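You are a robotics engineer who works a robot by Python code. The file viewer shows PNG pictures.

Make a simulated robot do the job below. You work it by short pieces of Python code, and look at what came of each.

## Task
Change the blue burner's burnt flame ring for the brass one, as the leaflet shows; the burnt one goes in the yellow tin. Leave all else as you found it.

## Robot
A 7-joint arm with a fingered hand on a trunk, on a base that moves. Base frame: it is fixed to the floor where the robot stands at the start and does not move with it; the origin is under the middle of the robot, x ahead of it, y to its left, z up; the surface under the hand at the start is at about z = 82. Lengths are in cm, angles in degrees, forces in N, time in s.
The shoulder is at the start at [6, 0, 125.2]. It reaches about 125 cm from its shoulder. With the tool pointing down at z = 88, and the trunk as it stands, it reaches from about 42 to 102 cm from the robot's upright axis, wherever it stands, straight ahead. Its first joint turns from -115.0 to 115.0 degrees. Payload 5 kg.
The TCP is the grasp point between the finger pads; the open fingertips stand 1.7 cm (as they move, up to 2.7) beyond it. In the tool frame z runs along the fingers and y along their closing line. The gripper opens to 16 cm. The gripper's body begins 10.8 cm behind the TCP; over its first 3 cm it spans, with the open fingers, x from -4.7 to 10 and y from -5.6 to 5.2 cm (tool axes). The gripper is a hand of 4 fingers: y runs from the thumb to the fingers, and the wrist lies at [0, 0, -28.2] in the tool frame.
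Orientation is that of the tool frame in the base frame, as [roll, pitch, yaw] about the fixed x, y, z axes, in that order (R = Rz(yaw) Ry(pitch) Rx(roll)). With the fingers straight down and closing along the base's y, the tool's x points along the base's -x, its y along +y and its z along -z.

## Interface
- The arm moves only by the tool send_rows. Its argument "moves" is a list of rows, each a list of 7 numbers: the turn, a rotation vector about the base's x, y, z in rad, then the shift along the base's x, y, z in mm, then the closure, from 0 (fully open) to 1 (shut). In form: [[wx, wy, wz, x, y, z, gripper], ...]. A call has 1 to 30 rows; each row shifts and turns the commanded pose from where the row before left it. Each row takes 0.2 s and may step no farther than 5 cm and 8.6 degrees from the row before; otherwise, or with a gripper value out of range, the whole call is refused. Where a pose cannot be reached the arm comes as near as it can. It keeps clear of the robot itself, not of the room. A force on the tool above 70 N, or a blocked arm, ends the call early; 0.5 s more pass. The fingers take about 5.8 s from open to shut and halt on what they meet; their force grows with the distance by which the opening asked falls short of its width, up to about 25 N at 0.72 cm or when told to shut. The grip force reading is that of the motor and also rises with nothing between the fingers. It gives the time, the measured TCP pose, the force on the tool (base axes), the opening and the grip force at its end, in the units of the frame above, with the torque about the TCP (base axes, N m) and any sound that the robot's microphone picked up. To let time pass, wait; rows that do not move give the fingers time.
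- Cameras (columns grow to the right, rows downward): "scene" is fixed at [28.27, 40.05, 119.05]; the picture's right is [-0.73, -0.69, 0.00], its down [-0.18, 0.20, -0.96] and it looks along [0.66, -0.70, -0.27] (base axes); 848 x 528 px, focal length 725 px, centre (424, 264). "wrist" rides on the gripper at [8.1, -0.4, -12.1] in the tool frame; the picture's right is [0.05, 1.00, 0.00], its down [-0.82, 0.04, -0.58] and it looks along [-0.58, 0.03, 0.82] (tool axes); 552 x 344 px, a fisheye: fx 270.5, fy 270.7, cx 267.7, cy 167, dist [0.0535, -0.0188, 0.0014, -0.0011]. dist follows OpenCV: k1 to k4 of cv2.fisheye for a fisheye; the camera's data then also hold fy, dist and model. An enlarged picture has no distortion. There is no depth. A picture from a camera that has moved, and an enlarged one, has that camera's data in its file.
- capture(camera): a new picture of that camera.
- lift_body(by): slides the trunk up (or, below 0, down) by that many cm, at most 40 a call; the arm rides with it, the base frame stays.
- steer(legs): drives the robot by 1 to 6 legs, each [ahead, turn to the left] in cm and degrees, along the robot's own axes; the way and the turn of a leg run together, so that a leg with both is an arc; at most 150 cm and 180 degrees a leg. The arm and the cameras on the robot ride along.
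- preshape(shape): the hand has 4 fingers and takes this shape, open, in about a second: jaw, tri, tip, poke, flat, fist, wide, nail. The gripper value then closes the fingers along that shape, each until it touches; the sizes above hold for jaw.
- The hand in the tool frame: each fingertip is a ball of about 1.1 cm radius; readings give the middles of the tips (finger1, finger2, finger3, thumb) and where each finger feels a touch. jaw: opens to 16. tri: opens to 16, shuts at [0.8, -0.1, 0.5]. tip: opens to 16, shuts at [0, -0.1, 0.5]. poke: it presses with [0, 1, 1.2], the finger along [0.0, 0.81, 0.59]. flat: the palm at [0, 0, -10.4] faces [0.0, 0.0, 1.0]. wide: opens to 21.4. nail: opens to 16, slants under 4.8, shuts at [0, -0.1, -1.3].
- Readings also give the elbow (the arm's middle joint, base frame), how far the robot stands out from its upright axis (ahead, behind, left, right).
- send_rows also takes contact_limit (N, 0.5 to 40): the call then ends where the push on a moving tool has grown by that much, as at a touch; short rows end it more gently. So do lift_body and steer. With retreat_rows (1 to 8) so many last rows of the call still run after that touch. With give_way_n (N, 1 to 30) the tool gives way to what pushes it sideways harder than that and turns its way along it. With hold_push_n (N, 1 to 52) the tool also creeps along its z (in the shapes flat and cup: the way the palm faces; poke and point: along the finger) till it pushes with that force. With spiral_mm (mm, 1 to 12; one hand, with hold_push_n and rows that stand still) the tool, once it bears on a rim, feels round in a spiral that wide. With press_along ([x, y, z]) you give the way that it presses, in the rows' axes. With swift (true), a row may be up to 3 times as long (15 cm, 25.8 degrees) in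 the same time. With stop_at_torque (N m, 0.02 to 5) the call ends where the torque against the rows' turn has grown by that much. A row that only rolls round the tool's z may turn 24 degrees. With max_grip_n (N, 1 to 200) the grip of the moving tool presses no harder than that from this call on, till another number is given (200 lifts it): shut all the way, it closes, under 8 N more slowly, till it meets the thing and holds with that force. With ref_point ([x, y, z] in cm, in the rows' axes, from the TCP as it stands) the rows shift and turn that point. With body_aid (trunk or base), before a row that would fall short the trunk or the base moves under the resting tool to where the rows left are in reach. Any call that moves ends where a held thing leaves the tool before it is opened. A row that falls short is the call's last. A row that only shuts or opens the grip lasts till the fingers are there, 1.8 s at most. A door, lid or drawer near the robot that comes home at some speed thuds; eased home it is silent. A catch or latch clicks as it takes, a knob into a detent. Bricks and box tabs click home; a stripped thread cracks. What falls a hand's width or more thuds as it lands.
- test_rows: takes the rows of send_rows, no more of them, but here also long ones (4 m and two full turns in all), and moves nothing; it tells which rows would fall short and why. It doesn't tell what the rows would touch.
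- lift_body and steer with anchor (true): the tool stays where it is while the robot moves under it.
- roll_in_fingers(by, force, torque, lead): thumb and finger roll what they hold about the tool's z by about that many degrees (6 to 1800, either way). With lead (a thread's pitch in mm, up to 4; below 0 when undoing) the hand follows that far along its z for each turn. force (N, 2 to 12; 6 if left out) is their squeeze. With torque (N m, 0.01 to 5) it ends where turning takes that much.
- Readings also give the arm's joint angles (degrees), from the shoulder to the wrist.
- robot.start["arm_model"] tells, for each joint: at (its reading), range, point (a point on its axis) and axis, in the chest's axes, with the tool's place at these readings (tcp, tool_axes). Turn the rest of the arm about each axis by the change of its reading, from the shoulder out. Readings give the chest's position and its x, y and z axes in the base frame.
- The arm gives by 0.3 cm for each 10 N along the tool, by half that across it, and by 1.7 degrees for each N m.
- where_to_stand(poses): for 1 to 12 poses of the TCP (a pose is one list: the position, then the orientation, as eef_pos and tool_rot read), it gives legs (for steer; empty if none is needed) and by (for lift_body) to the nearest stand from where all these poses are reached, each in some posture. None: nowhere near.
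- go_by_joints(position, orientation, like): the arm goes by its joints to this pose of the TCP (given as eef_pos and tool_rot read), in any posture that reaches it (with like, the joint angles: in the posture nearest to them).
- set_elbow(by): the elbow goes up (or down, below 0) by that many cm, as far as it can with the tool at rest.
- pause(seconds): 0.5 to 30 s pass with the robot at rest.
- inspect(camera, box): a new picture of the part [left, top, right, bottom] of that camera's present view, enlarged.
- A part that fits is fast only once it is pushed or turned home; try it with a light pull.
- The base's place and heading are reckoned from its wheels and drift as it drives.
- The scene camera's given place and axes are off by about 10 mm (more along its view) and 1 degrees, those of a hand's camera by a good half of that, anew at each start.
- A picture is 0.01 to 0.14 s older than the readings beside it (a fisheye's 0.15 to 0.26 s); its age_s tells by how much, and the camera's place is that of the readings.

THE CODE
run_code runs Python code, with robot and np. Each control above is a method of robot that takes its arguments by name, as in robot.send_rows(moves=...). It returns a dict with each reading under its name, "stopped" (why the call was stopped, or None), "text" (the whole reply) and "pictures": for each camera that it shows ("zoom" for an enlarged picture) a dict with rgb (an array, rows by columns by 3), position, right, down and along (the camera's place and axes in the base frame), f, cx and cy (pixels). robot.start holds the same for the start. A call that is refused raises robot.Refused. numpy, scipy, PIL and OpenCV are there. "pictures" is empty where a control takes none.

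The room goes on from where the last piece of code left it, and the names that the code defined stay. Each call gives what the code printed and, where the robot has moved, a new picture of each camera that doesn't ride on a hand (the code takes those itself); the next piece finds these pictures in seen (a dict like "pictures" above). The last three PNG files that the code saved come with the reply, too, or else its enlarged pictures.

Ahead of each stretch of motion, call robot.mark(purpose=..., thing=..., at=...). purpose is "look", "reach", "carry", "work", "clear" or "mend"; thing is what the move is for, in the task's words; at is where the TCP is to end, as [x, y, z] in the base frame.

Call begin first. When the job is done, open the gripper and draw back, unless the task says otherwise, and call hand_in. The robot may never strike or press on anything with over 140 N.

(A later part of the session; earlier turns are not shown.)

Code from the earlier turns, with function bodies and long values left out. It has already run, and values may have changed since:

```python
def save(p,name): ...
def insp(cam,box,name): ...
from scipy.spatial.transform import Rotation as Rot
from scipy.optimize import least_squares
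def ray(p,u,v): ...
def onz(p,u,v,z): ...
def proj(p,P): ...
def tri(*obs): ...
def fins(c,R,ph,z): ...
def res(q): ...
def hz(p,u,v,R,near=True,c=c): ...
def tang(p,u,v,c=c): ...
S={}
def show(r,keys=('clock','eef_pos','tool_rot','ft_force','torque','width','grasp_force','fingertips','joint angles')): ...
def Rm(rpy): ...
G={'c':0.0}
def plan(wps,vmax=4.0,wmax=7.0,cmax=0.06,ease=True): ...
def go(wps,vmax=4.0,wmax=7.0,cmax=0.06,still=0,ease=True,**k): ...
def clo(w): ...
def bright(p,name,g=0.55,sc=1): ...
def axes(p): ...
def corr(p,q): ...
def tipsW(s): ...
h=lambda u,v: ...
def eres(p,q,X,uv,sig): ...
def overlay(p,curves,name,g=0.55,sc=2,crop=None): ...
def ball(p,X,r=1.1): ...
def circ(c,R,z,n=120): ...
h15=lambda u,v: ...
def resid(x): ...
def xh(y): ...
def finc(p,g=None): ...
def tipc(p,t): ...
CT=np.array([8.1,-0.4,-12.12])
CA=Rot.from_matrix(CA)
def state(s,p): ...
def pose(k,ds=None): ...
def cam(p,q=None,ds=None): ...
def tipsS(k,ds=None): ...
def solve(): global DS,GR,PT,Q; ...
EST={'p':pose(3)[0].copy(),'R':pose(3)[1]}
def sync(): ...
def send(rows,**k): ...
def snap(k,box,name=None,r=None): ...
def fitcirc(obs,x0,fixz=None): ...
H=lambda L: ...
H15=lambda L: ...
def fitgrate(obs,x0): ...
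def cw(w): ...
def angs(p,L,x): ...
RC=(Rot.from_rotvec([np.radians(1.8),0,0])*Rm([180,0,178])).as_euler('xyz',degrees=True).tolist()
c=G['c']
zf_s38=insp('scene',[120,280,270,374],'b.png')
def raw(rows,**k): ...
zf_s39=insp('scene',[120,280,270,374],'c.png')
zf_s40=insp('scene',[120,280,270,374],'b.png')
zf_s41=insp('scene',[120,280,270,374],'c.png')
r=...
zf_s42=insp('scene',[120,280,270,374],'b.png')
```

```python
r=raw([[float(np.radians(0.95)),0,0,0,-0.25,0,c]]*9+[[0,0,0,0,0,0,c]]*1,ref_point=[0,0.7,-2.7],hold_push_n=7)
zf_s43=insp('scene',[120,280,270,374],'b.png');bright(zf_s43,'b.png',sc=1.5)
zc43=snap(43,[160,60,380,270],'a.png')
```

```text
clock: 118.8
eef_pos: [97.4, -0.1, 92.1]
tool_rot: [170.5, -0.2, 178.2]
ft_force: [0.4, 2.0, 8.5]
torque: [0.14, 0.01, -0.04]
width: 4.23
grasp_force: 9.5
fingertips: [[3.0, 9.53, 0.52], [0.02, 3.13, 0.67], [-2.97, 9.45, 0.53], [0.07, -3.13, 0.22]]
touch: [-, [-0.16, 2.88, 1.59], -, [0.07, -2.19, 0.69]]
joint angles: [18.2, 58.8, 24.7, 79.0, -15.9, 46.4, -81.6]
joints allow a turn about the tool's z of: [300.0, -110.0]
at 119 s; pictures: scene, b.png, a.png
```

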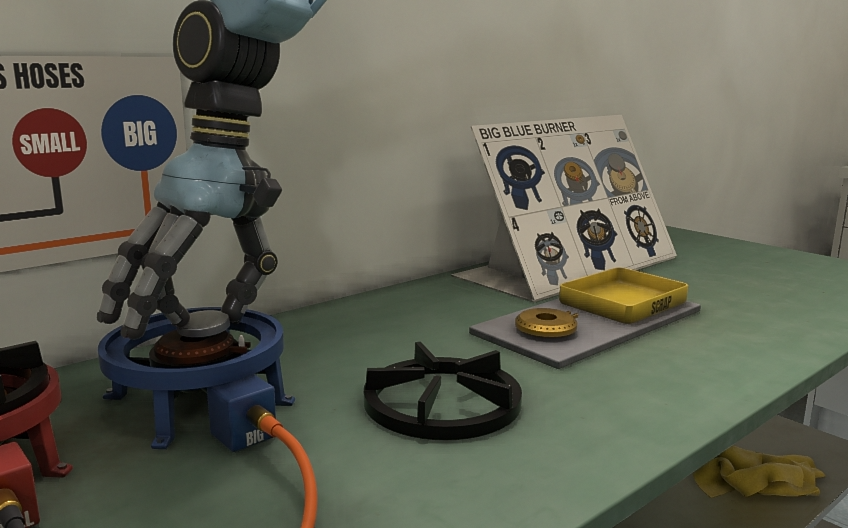

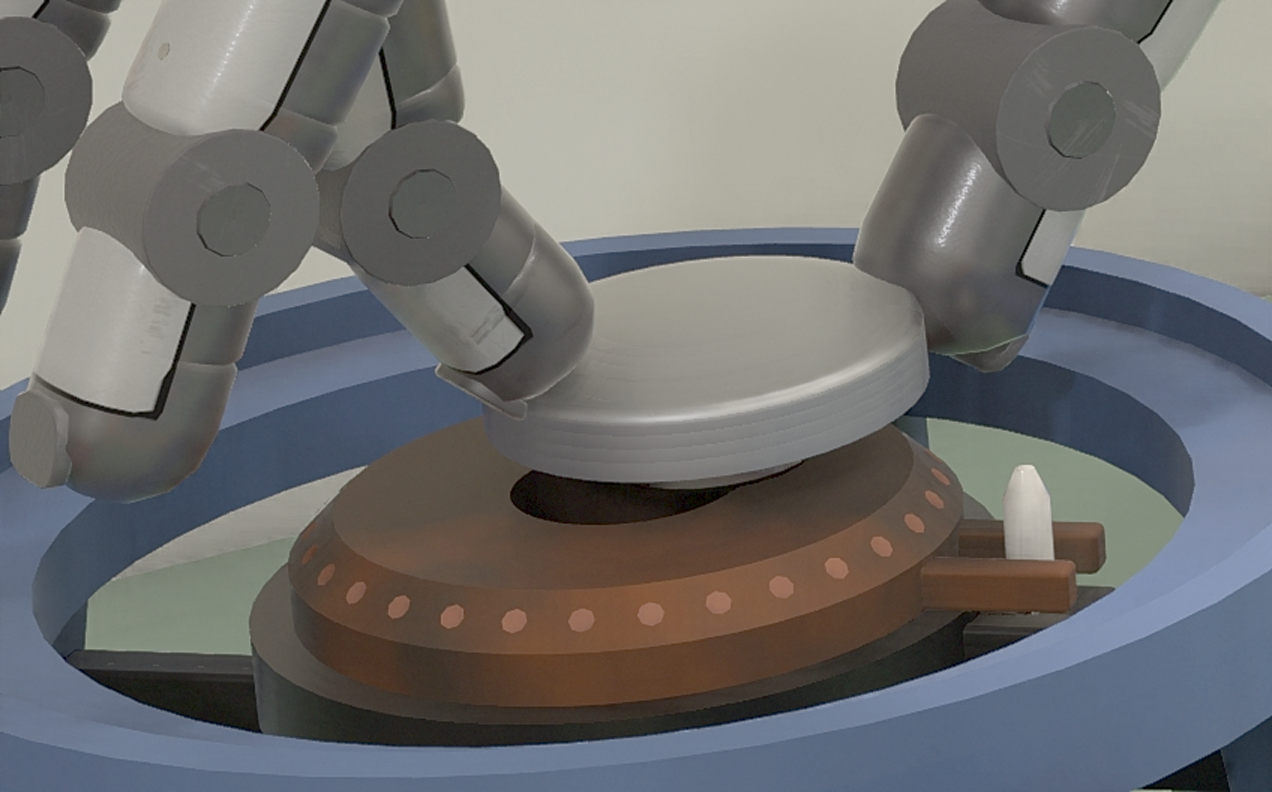

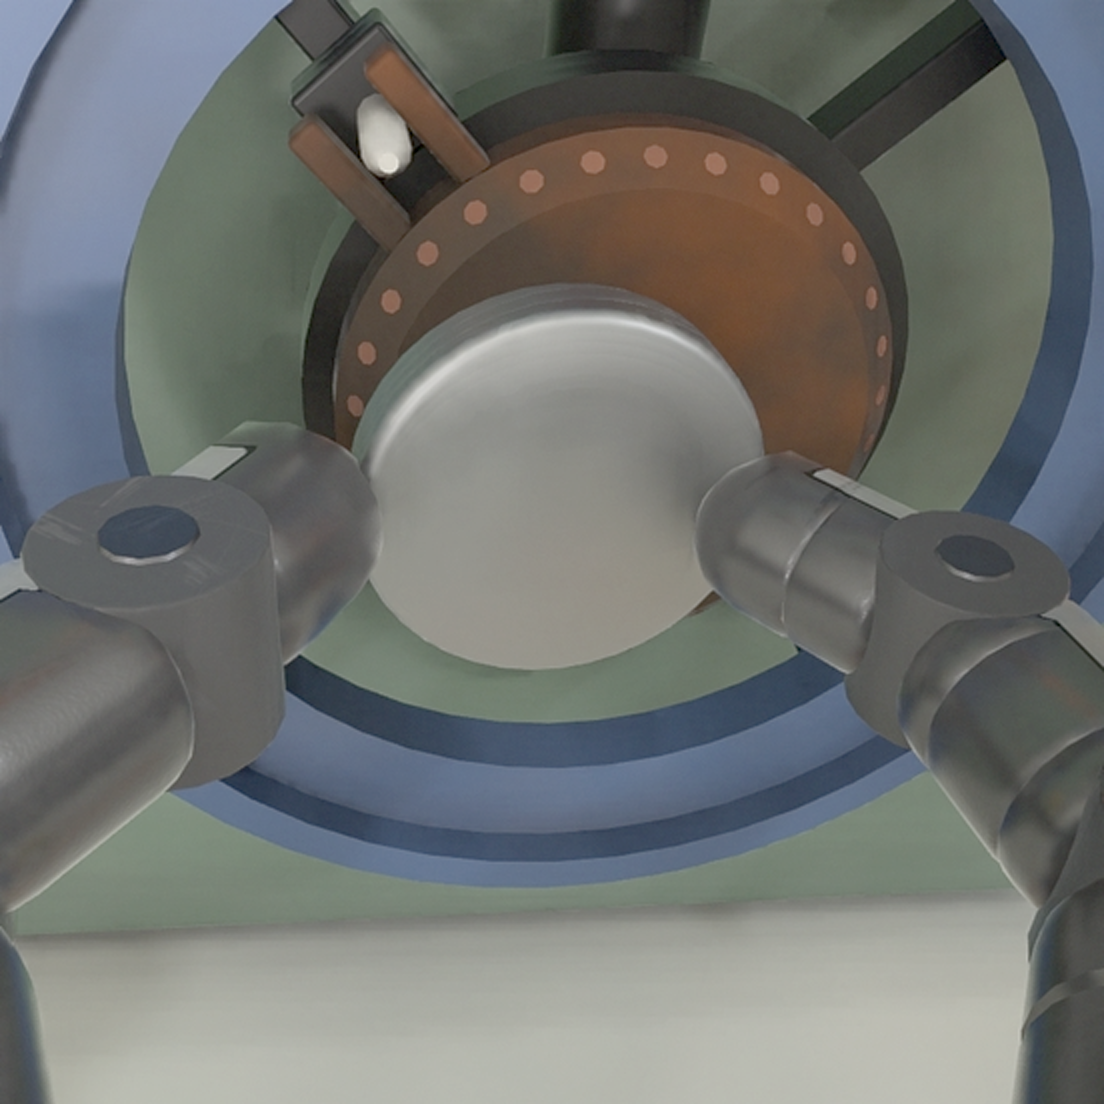

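```python
pc=cam(zf_s43)
x,e=fitcirc([(zf_s43,H15([(620,424),(760,404),(860,365),(920,315),(880,272),(760,256),(620,276)])),(zc43,H([(420,350),(570,314),(700,365),(762,460),(530,669),(420,632),(660,635)]))],[97.2,0.4,91.1,2.7]);print('cap top',x,e)
robot.mark(purpose='reach',thing='burner cap',at=[float(x[0]),float(x[1])+0.1,91.45])
r=raw([[0,0,0,0,0.5,1.5,clo(5.0)],[0,0,0,0,0,0,clo(6.4)]])
zf_s44=insp('scene',[120,280,270,374],'b.png');bright(zf_s44,'b.png',sc=1.5)
zc44=snap(44,[160,60,380,270],'a.png')
```

```text
cap top [97.3   0.45 91.15  2.88] 0.173
clock: 120.5
eef_pos: [97.15, -0.23, 91.88]
tool_rot: [170.5, -0.2, 178.2]
ft_force: [0.4, -0.5, 0.4]
torque: [-0.02, 0.01, 0.01]
width: 6.43
grasp_force: 0.1
fingertips: [[3.04, 12.36, -1.41], [0.03, 4.37, 0.63], [-3.03, 12.39, -1.44], [0.01, -4.46, 0.34]]
joint angles: [18.3, 58.8, 24.6, 79.3, -16.0, 46.1, -81.6]
joints allow a turn about the tool's z of: [300.0, -110.0]
at 120 s; pictures: scene, b.png, a.png
```

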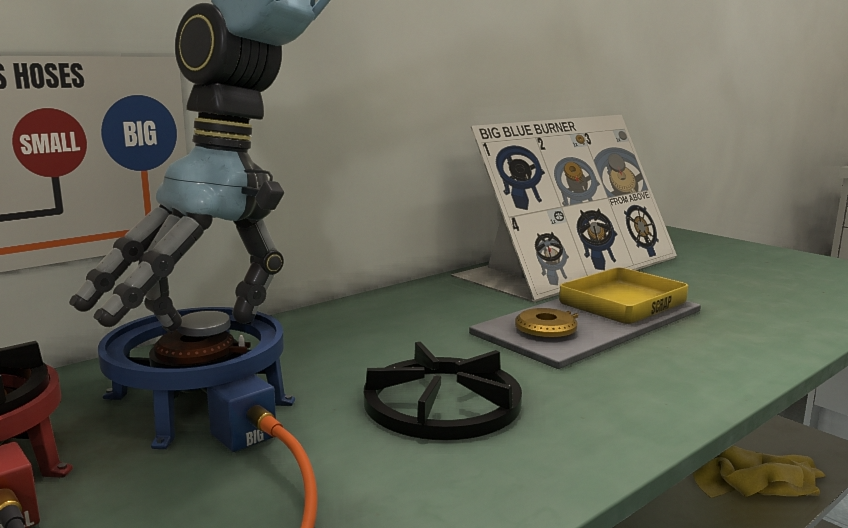

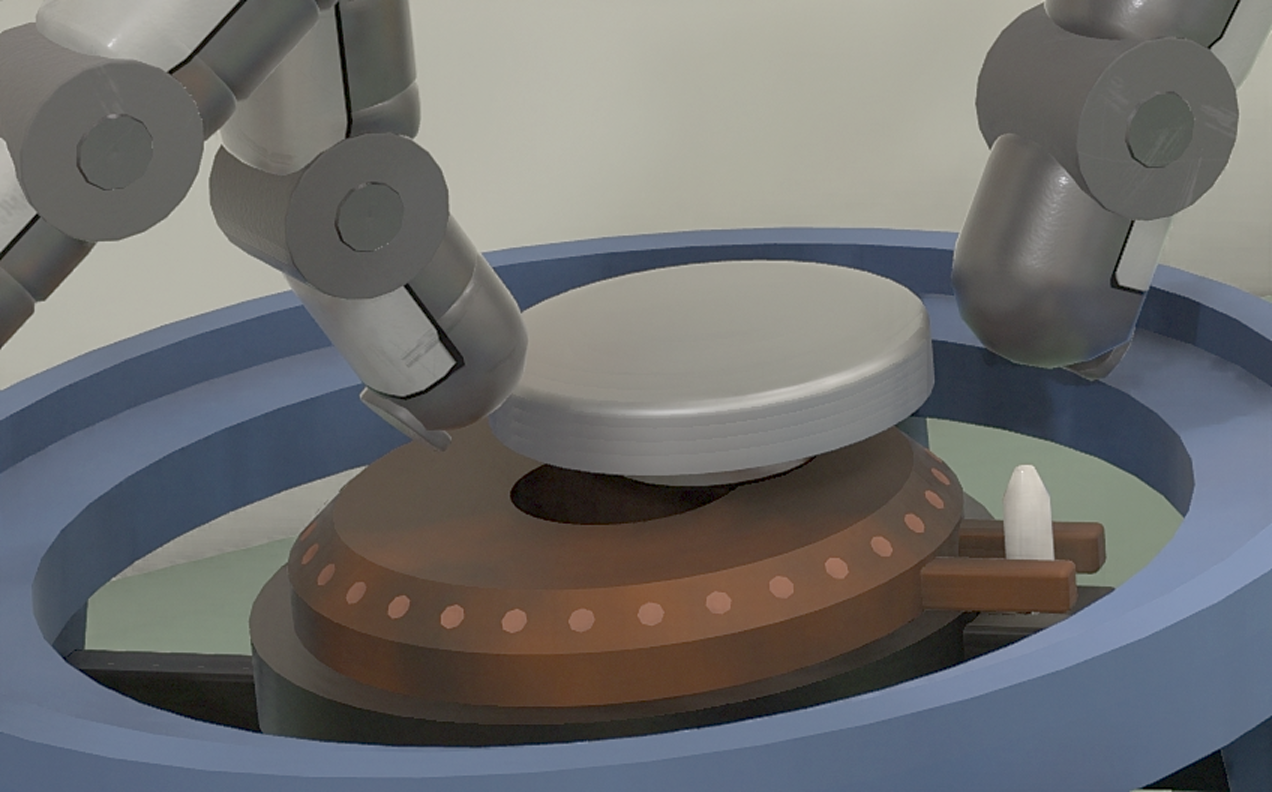

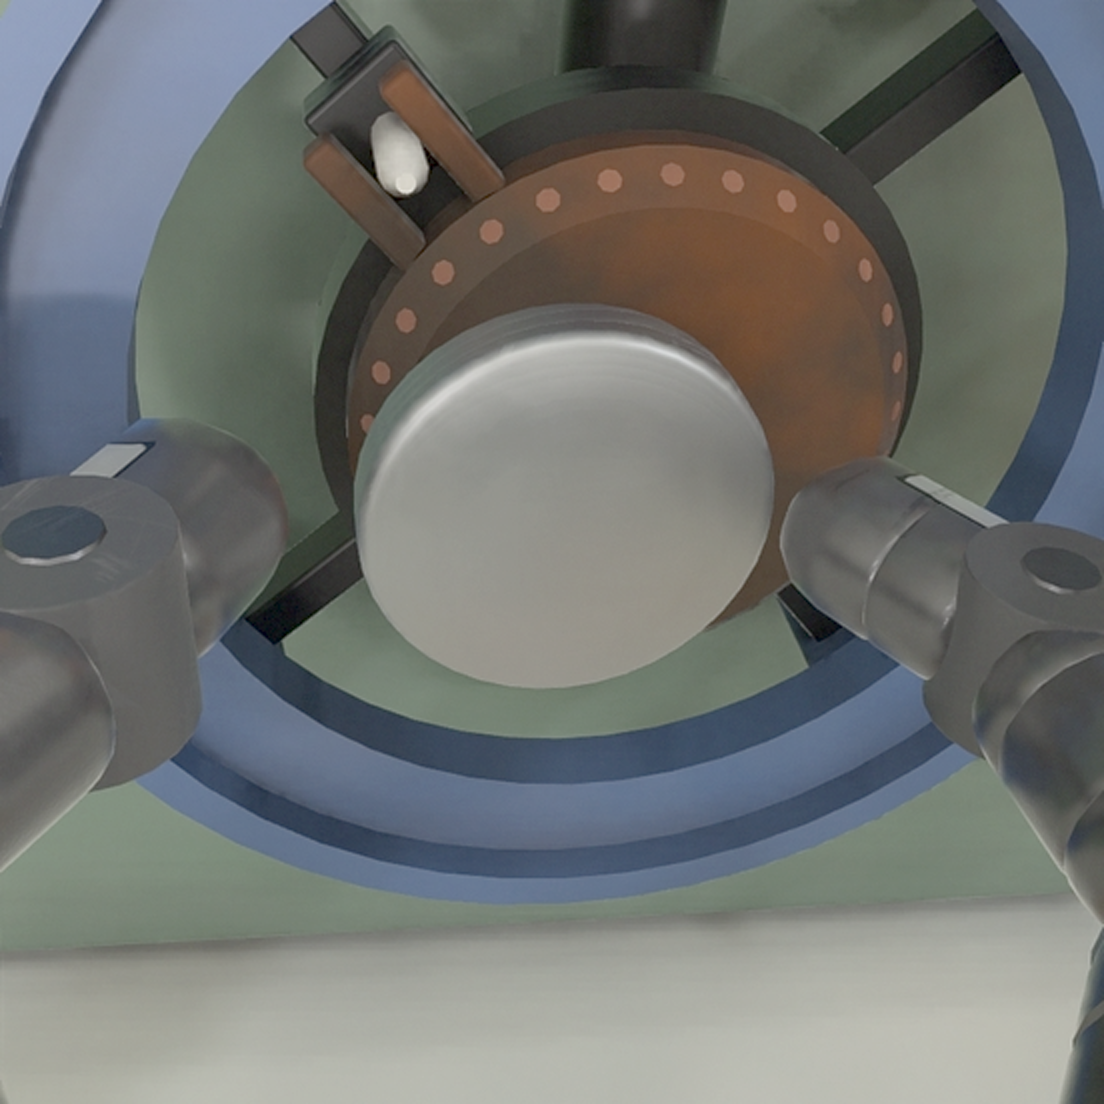

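```python
x,e=fitcirc([(zc44,H([(362,520),(400,630),(545,688),(680,643),(760,545),(773,480),(745,400)]))],[97.2,0.4,91.1,2.7],fixz=91.05);print('cap',x,e,pose(44)[0])
EST['p']=pose(44)[0].copy();sync()
pc_=[float(x[0])-0.05,float(x[1])+0.1,91.42]
robot.mark(purpose='reach',thing='burner cap',at=pc_)
rows=plan([([pc_[0],pc_[1]-0.15,91.75],[174,0,178],None),(pc_,RC,None)],vmax=0.4,wmax=2.5)
r=send(rows+[[0,0,0,0,0,0,clo(3.5)]]*3,max_grip_n=10)
GRIP_C=dict(p=EST['p'].copy(),R=EST['R'])
if r['grasp_force']>7:
    robot.mark(purpose='carry',thing='burner cap',at=[95,-18,84.0])
    r=go([(EST['p']+[0,0,0.8],None,None)],vmax=0.4,ease=False,still=3)
zf_s45=insp('scene',[120,280,270,374],'b.png');bright(zf_s45,'b.png',sc=1.5)
zc45=snap(45,[160,60,380,270],'a.png')
```

```text
cap [97.29  0.4  91.05  2.82] 0.024 [97.08 -0.21 91.87]
clock: 123.5
eef_pos: [97.38, 0.55, 91.37]
tool_rot: [178.3, -0.2, 177.6]
ft_force: [-0.1, 0.0, 0.1]
mean force: [-0.14, 0.17, -0.2]
torque: [0.0, 0.02, 0.0]
width: 4.96
grasp_force: 10.6
fingertips: [[3.01, 10.27, 0.18], [0.01, 3.46, 0.6], [-2.95, 10.33, 0.07], [-0.02, -3.71, 0.43]]
touch: [-, [-0.03, 2.77, 0.67], -, [0.07, -2.65, 0.58]]
joint angles: [11.8, 58.0, 19.0, 78.9, -19.8, 46.5, -75.0]
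joints allow a turn about the tool's z of: [290.0, -120.0]
stopped: None | aimed [97.24  0.5  91.42] est [97.28  0.51 91.41] 

clock: 124.8
eef_pos: [97.3, 0.56, 92.2]
tool_rot: [178.3, -0.2, 177.6]
ft_force: [0.0, 0.4, -2.6]
mean force: [-0.32, -0.09, -1.93]
torque: [0.01, 0.03, -0.01]
width: 4.94
grasp_force: 10.0
fingertips: [[3.03, 9.68, 0.34], [0.01, 3.46, 0.6], [-2.99, 9.53, 0.35], [-0.02, -3.71, 0.43]]
touch: [-, [0.05, 2.73, 0.76], -, [0.01, -2.66, 0.65]]
joint angles: [11.9, 57.3, 19.2, 79.1, -19.6, 47.0, -75.1]
joints allow a turn about the tool's z of: [290.0, -120.0]
stopped: None | aimed [97.28  0.51 92.2 ] est [97.29  0.53 92.2 ]
at 125 s; pictures: scene, b.png, a.png
```

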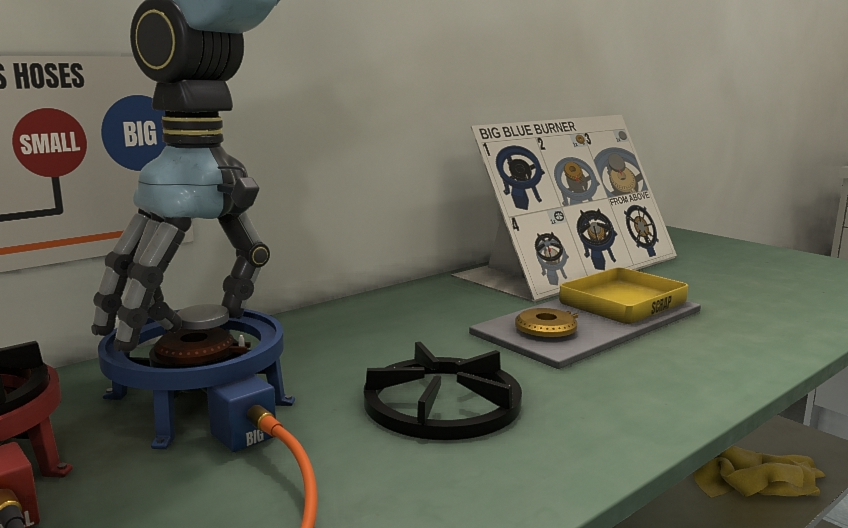

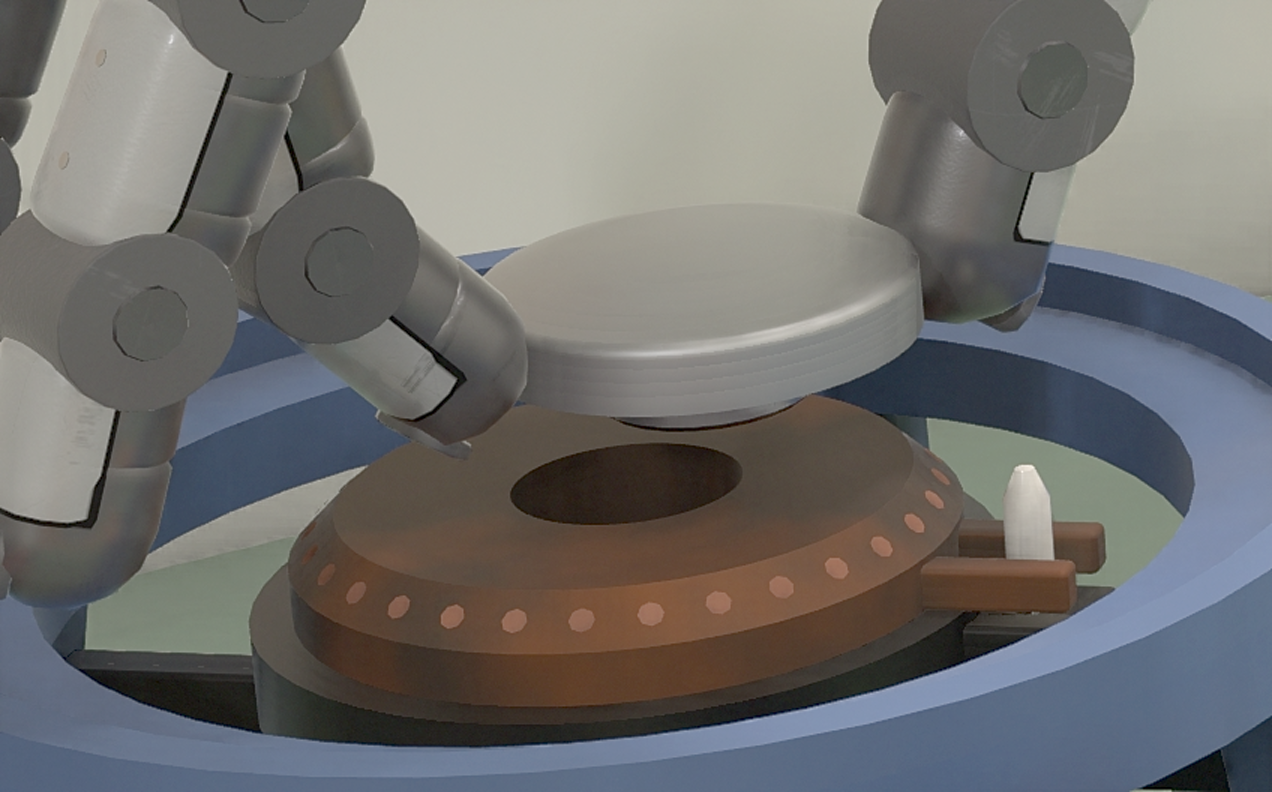

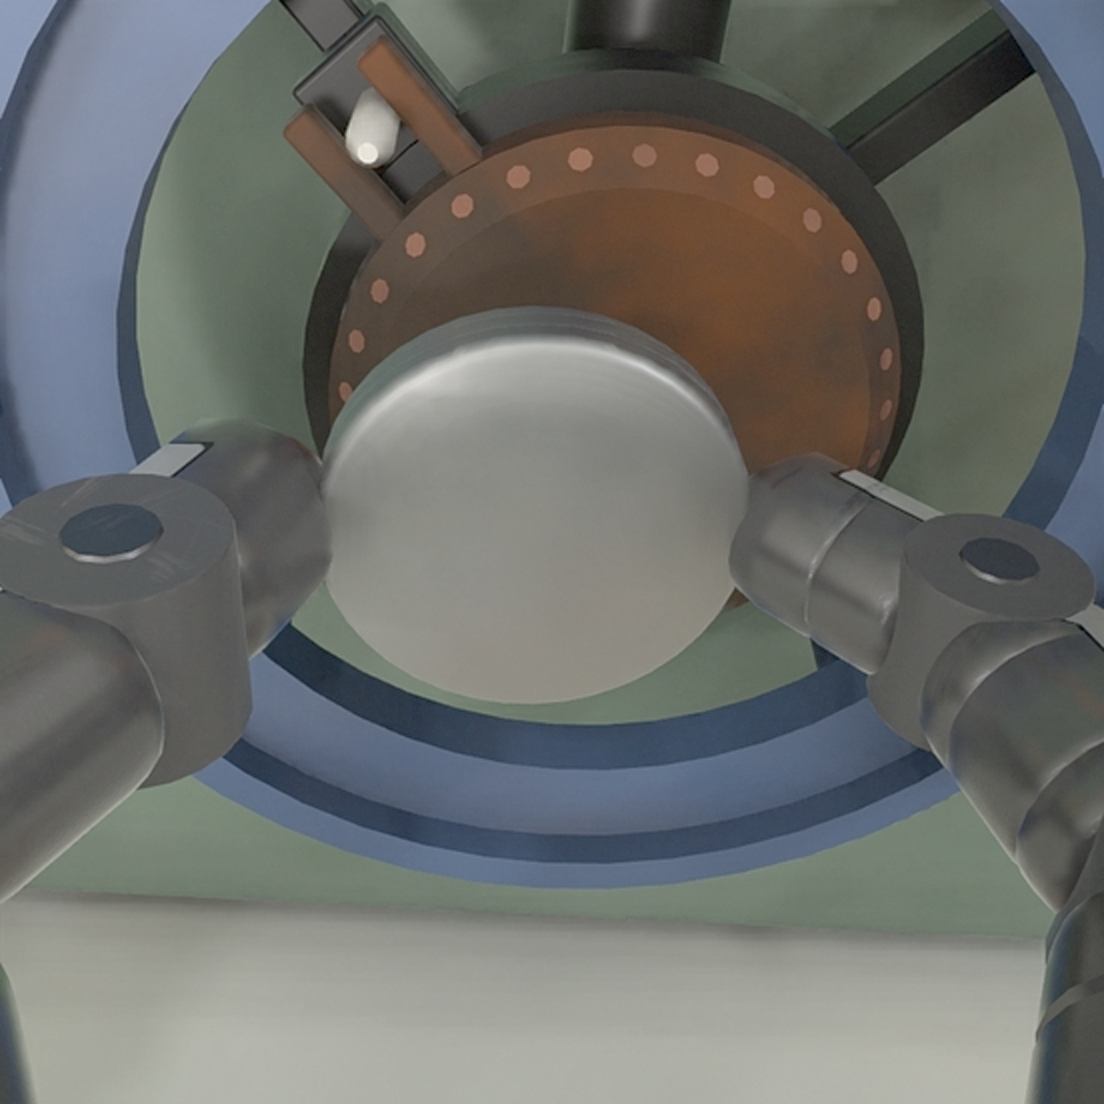

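```python
robot.mark(purpose='carry',thing='burner cap',at=[96,-24,83.9])
r=go([([97.2,0,93.6],None,None),([97,-4,94.5],None,None),([96.3,-19,94],None,None),([96,-23,91.5],None,None),([96,-24,88],None,None),([96,-24,84.7],None,None)],vmax=2.2)
if not r['stopped']:
    r=go([([96,-24,83.3],None,None)],vmax=0.2,ease=False,contact_limit=2.5)
zs=insp('scene',[300,270,450,364],'b.png');bright(zs,'b.png',sc=1.5)
zring_s=insp('scene',[130,300,270,388],'c.png');bright(zring_s,'c.png',sc=1.5)
```

```text
clock: 128.6
eef_pos: [96.1, -23.94, 84.7]
tool_rot: [178.4, 0.0, 177.7]
ft_force: [0.3, 0.7, -1.7]
torque: [0.0, 0.02, 0.02]
width: 4.94
grasp_force: 9.5
fingertips: [[3.03, 9.68, 0.34], [0.01, 3.46, 0.6], [-2.99, 9.53, 0.35], [-0.02, -3.71, 0.43]]
touch: [-, [0.07, 2.63, 0.69], -, [0.0, -2.66, 0.56]]
joint angles: [28.0, 65.6, 18.3, 72.0, -21.3, 46.0, -92.5]
joints allow a turn about the tool's z of: [310.0, -100.0]
stopped: None | aimed [ 96.  -24.   84.7] est [ 96.03 -23.98  84.7 ] 

clock: 130.3
eef_pos: [95.92, -24.01, 83.95]
tool_rot: [178.4, 0.0, 177.7]
ft_force: [0.0, 0.8, -1.6]
torque: [-0.03, 0.0, 0.01]
width: 4.93
grasp_force: 10.3
fingertips: [[3.03, 9.68, 0.34], [0.01, 3.46, 0.6], [-2.99, 9.53, 0.35], [-0.02, -3.71, 0.43]]
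touch: [-, [0.04, 2.74, 0.74], -, [0.05, -2.72, 0.67]]
joint angles: [27.9, 66.3, 18.2, 71.7, -21.4, 45.6, -92.5]
joints allow a turn about the tool's z of: [310.0, -100.0]
stopped in row 6: the force on the tool changed by as much as was asked; the commanded pose now lies on the row's line, as far along as the tool got
stopped: stopped in row 6: the force on the tool changed by as much as was asked; the commanded pose now lies on the row's line, as far along as the tool got | aimed [ 96.  -24.   83.3] est [ 95.92 -24.01  83.95]
at 130 s; pictures: scene, b.png, c.png
```

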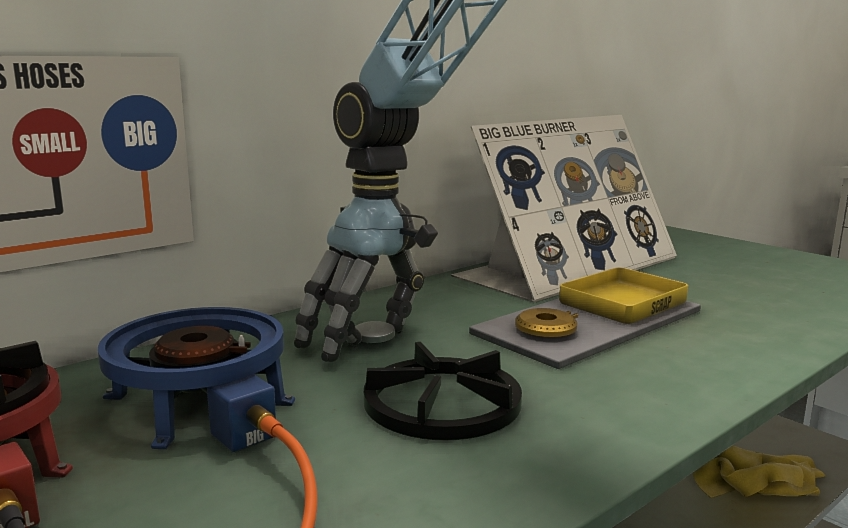

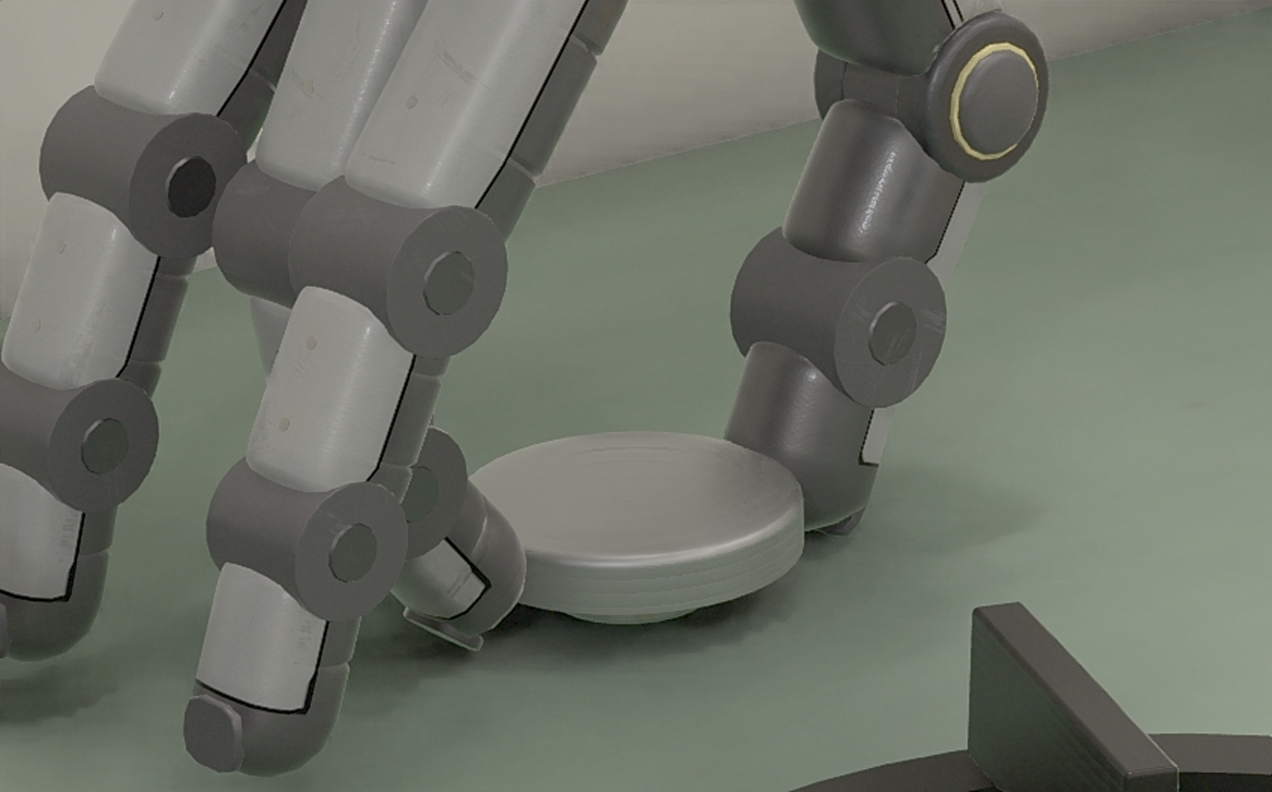

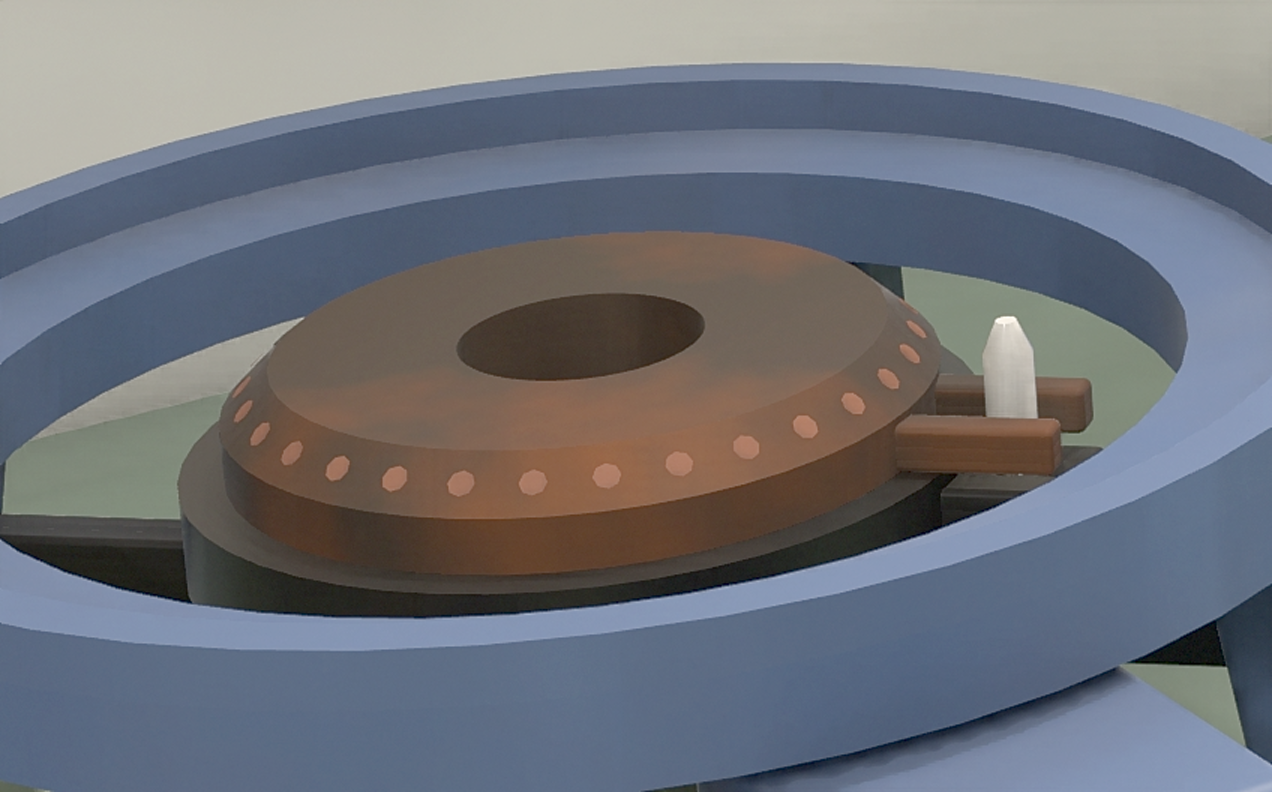

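```python
EST['p']=np.array([95.99,-24.0,83.95]);sync()
SET_C=dict(p=EST['p'].copy(),R=EST['R'])
robot.mark(purpose='clear',thing='burner cap',at=[96,-24,88])
r=send([[0,0,0,0,0,-0.5,G['c']],[0,0,0,0,0,0,clo(6.8)]])
RR=(Rot.from_rotvec([np.radians(1.0),0,0])*Rm([180,0,178])).as_euler('xyz',degrees=True).tolist()
if r['width']>6.3:
    robot.mark(purpose='reach',thing='burnt flame ring',at=[97.08,1.85,89.7])
    r=go([([96,-24,88],None,clo(7.2)),([96,-22.5,92],None,clo(8)),([96.3,-18,94.3],RR,clo(8.6)),([97,-1,94.3],None,None),([97.08,1.5,93],None,None),([97.08,1.85,91.4],None,None)],vmax=2.5)
    zr46=snap(46,[140,40,400,280],'a.png')
    zf_s46=insp('scene',[110,275,280,381],'b.png');bright(zf_s46,'b.png',sc=1.5)
```

```text
clock: 132.2
eef_pos: [95.93, -24.02, 83.93]
tool_rot: [178.4, 0.0, 177.7]
ft_force: [0.5, 0.3, 0.4]
torque: [-0.03, 0.0, 0.0]
width: 7.05
grasp_force: 0.1
fingertips: [[2.96, 12.42, -1.4], [0.0, 4.41, 0.55], [-3.02, 12.53, -1.47], [0.01, -4.98, 0.36]]
touch: [-, -, -, [0.07, -5.52, 1.72]]
joint angles: [27.9, 66.3, 18.2, 71.6, -21.4, 45.6, -92.5]
joints allow a turn about the tool's z of: [310.0, -100.0]
stopped: None | aimed [ 95.99 -24.    83.9 ] est [ 95.97 -24.01  83.91] 

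clock: 135.9
eef_pos: [96.98, 1.93, 91.17]
tool_rot: [178.7, -0.2, 178.1]
ft_force: [0.1, -0.6, 0.4]
torque: [0.0, -0.04, 0.0]
width: 8.48
grasp_force: 0.0
fingertips: [[2.94, 12.44, -1.48], [0.09, 5.26, 0.58], [-2.97, 11.93, -0.98], [-0.04, -5.56, 0.48]]
joint angles: [10.2, 57.7, 18.3, 79.3, -19.9, 46.2, -74.1]
joints allow a turn about the tool's z of: [290.0, -120.0]
stopped: None | aimed [97.08  1.85 91.4 ] est [97.05  1.87 91.33]
at 136 s; pictures: scene, a.png, b.png
```

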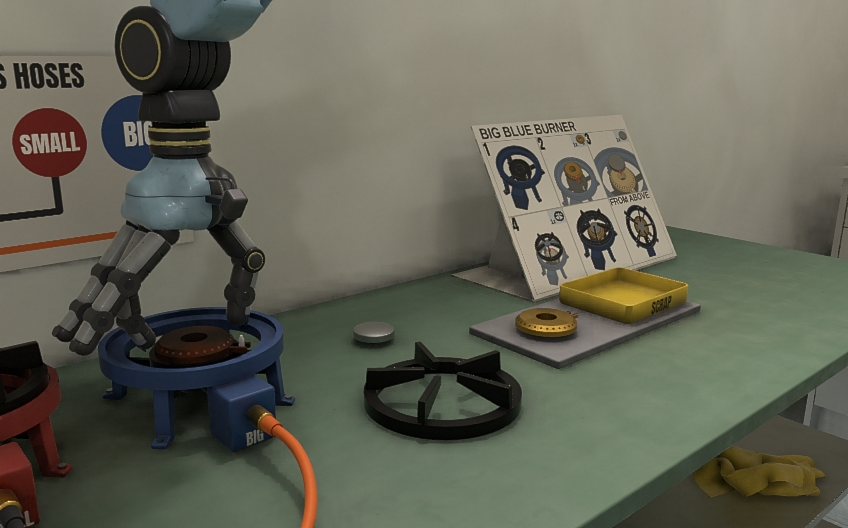

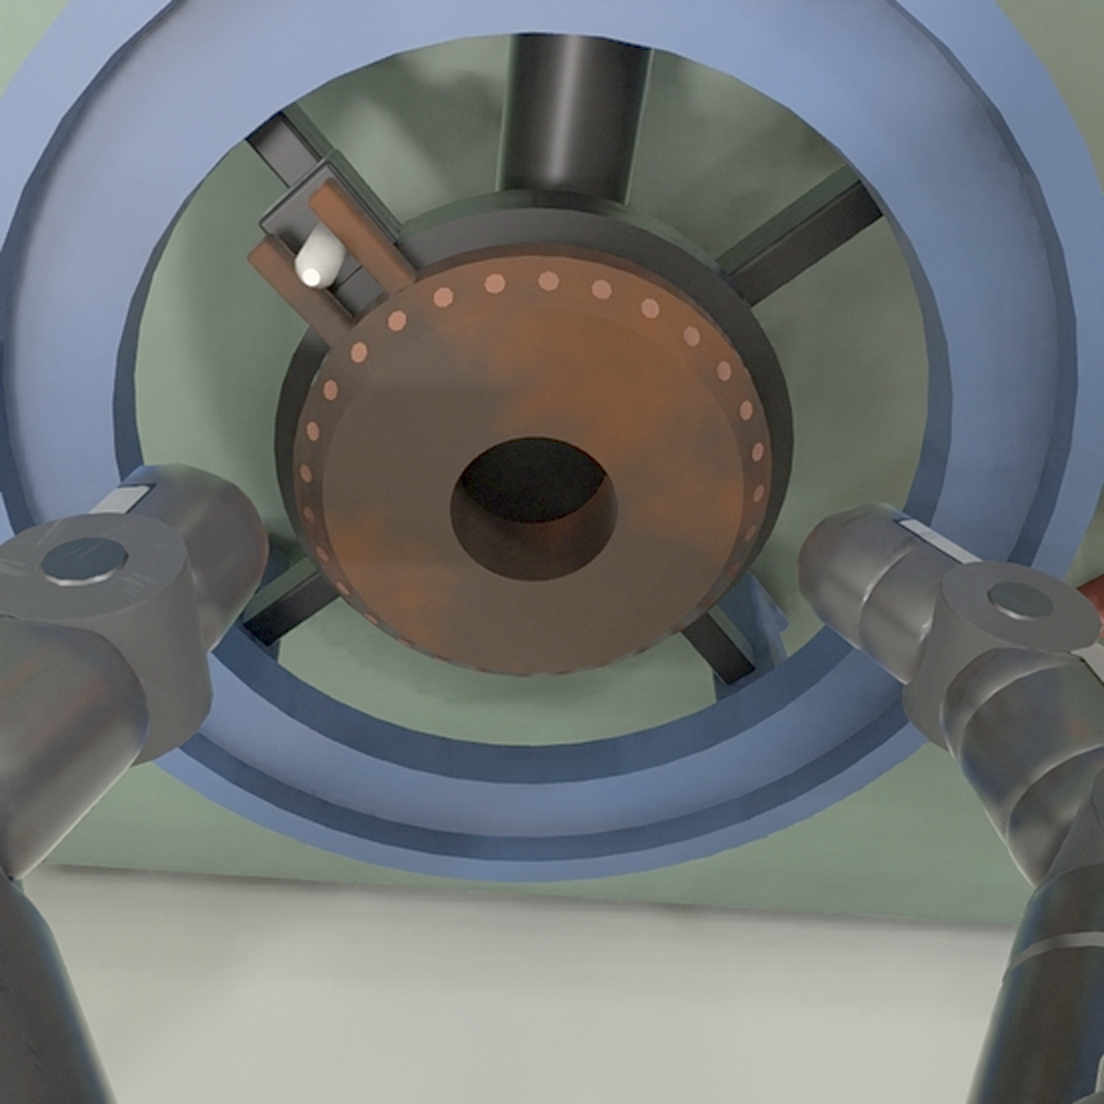

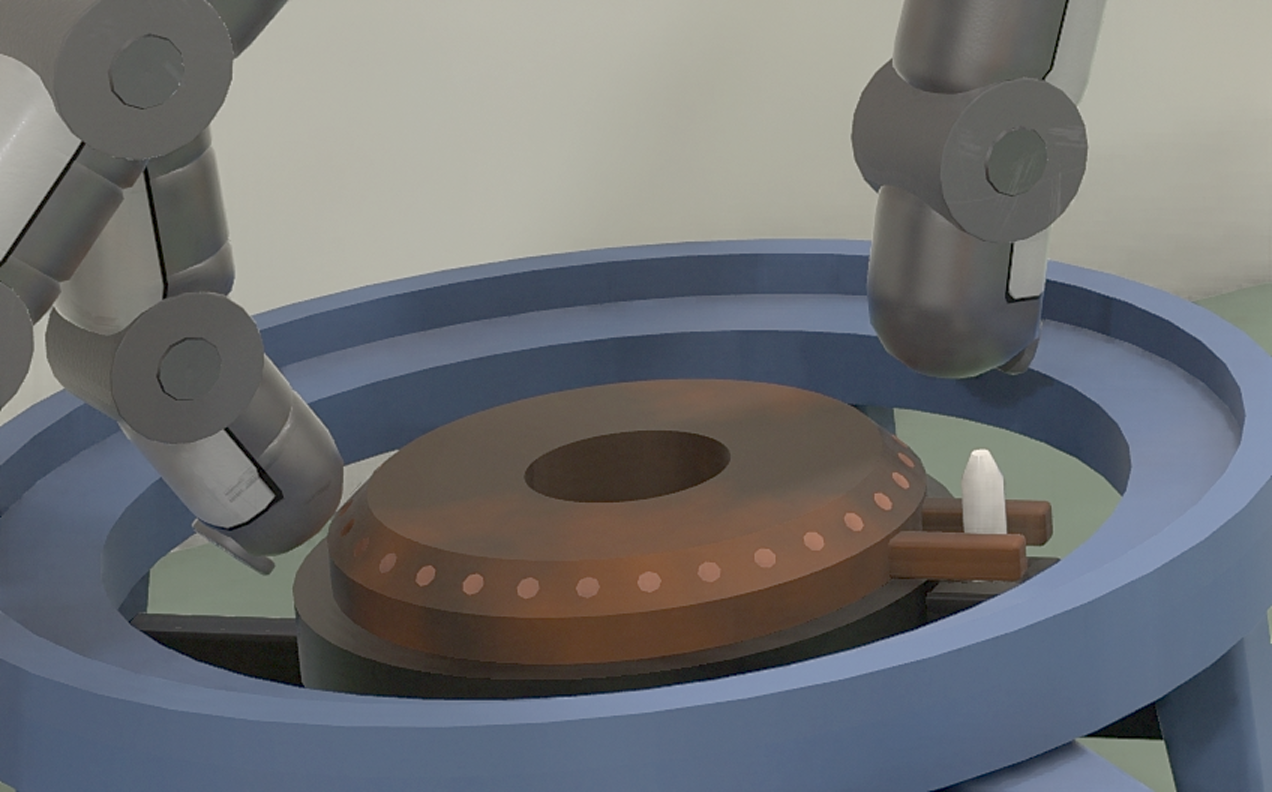

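```python
def camT(p):
    p=dict(p);p['position']=CT.copy();p['right'],p['down'],p['along']=CA.as_matrix().T;p.pop('st',None);return corr(p,Q)
RH=3.95
def holes(c,ph,tilt=(0,0),R0=None):
    a=np.radians(ph+6+12*np.arange(30));L=np.stack([RH*np.cos(a),RH*np.sin(a),0*a],1)
    return np.array(c)+Rot.from_rotvec([np.radians(tilt[0]),np.radians(tilt[1]),0]).apply(L)
def fitring(obs,x0,tilt=False,zsig=None):
    """obs: [(camera, uvs)], x0=(x,y,z of holes,fork dir)"""
    x=np.r_[x0,0,0].astype(float)
    for it in range(3):
        idx=[[int(np.argmin(np.linalg.norm(proj(pc,holes(x[:3],x[3],x[4:]))-uv,axis=1))) for uv in uvs] for pc,uvs in obs]
        def f(y): return np.concatenate([((proj(pc,holes(y[:3],y[3],y[4:]))[i]-np.array(uvs))*np.linalg.norm(y[:3]-pc['position'])/pc['f']/0.02).ravel() for (pc,uvs),i in zip(obs,idx)]+[y[4:]/(10 if tilt else 0.01),[(y[2]-x0[2])/(zsig or 10)]])
        r=least_squares(f,x);x=r.x
    return x,round(float(np.sqrt(np.mean(r.fun**2))),2)
hw=H([(308,515),(306,473),(313,431),(331,390),(359,352),(397,320),(443,297),(494,283),(548,280),(601,289),(650,308),(692,336),(724,370),(746,410),(758,451),(759,493),(750,533)])
hs=H15([(387,563),(425,576),(473,584),(528,588),(587,587),(649,581),(709,571),(765,557),(813,540),(853,522),(883,501),(901,480)])
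x,e=fitring([(cam(zr46),hw)],[97.08,1.8,89.2,219.5]);P,R=pose(46);print('wrist',x,e,'tool',R.inv().apply(x[:3]-P),P)
xs,e=fitring([(cam(zf_s46),hs)],[97.08,1.8,89.2,219.5],zsig=0.01);print('scene',xs,e)
print(fitring([(cam(zf_s46),hs),(cam(zr46),hw)],[97.08,1.8,89.2,219.5]))
for uv in[(268,535),(797,560)]: print('pad',R.inv().apply(onz(cam(zr46),*h(*uv),P[2]-0.3)-P))
```

```text
wrist [ 96.96   1.87  89.06 219.37  -0.    -0.  ] 0.33 tool [ 0.06 -0.1   2.17] [97.03  1.93 91.23]
scene [ 97.21   1.78  89.2  219.63  -0.     0.  ] 0.52
(array([ 96.89,   1.88,  89.29, 219.2 ,  -0.  ,   0.  ]), 2.12)
pad [ 0.44 -4.26  0.21]
pad [0.27 4.14 0.39]
at 136 s; pictures: none, as the robot has not moved
```

```python
robot.mark(purpose='reach',thing='burnt flame ring',at=[96.98,1.87,89.65])
c=G['c']
r=send([[0,0,0,-0.35,0,-4,c]]*2+[[0,0,0,0,0,-3,c],[0,0,0,0,0,-2,c]]+[[0,0,0,0,0,-1,c]]*8,contact_limit=2.0)
zf_s47=insp('scene',[110,275,280,381],'b.png');bright(zf_s47,'b.png',sc=1.5)
zr47=snap(47,[140,40,400,280],'a.png')
```

```text
clock: 139.2
eef_pos: [97.05, 1.99, 89.32]
tool_rot: [178.7, -0.2, 178.2]
ft_force: [-0.4, -0.9, 1.7]
torque: [-0.04, -0.03, 0.01]
width: 8.61
grasp_force: 0.0
fingertips: [[2.94, 12.44, -1.48], [0.06, 5.34, 0.58], [-2.97, 11.93, -0.98], [0.0, -5.58, 0.33]]
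touch: [-, [-0.14, 4.62, 1.2], -, [0.22, -4.6, 1.08]]
joint angles: [10.0, 59.3, 18.0, 79.1, -20.3, 44.9, -74.0]
joints allow a turn about the tool's z of: [290.0, -120.0]
stopped in row 12: the force on the tool changed by as much as was asked; the commanded pose now lies on the row's line, as far along as the tool got
stopped: stopped in row 12: the force on the tool changed by as much as was asked; the commanded pose now lies on the row's line, as far along as the tool got | aimed [96.98  1.87 89.23] est [97.05  1.99 89.32]
at 139 s; pictures: scene, b.png, a.png
```

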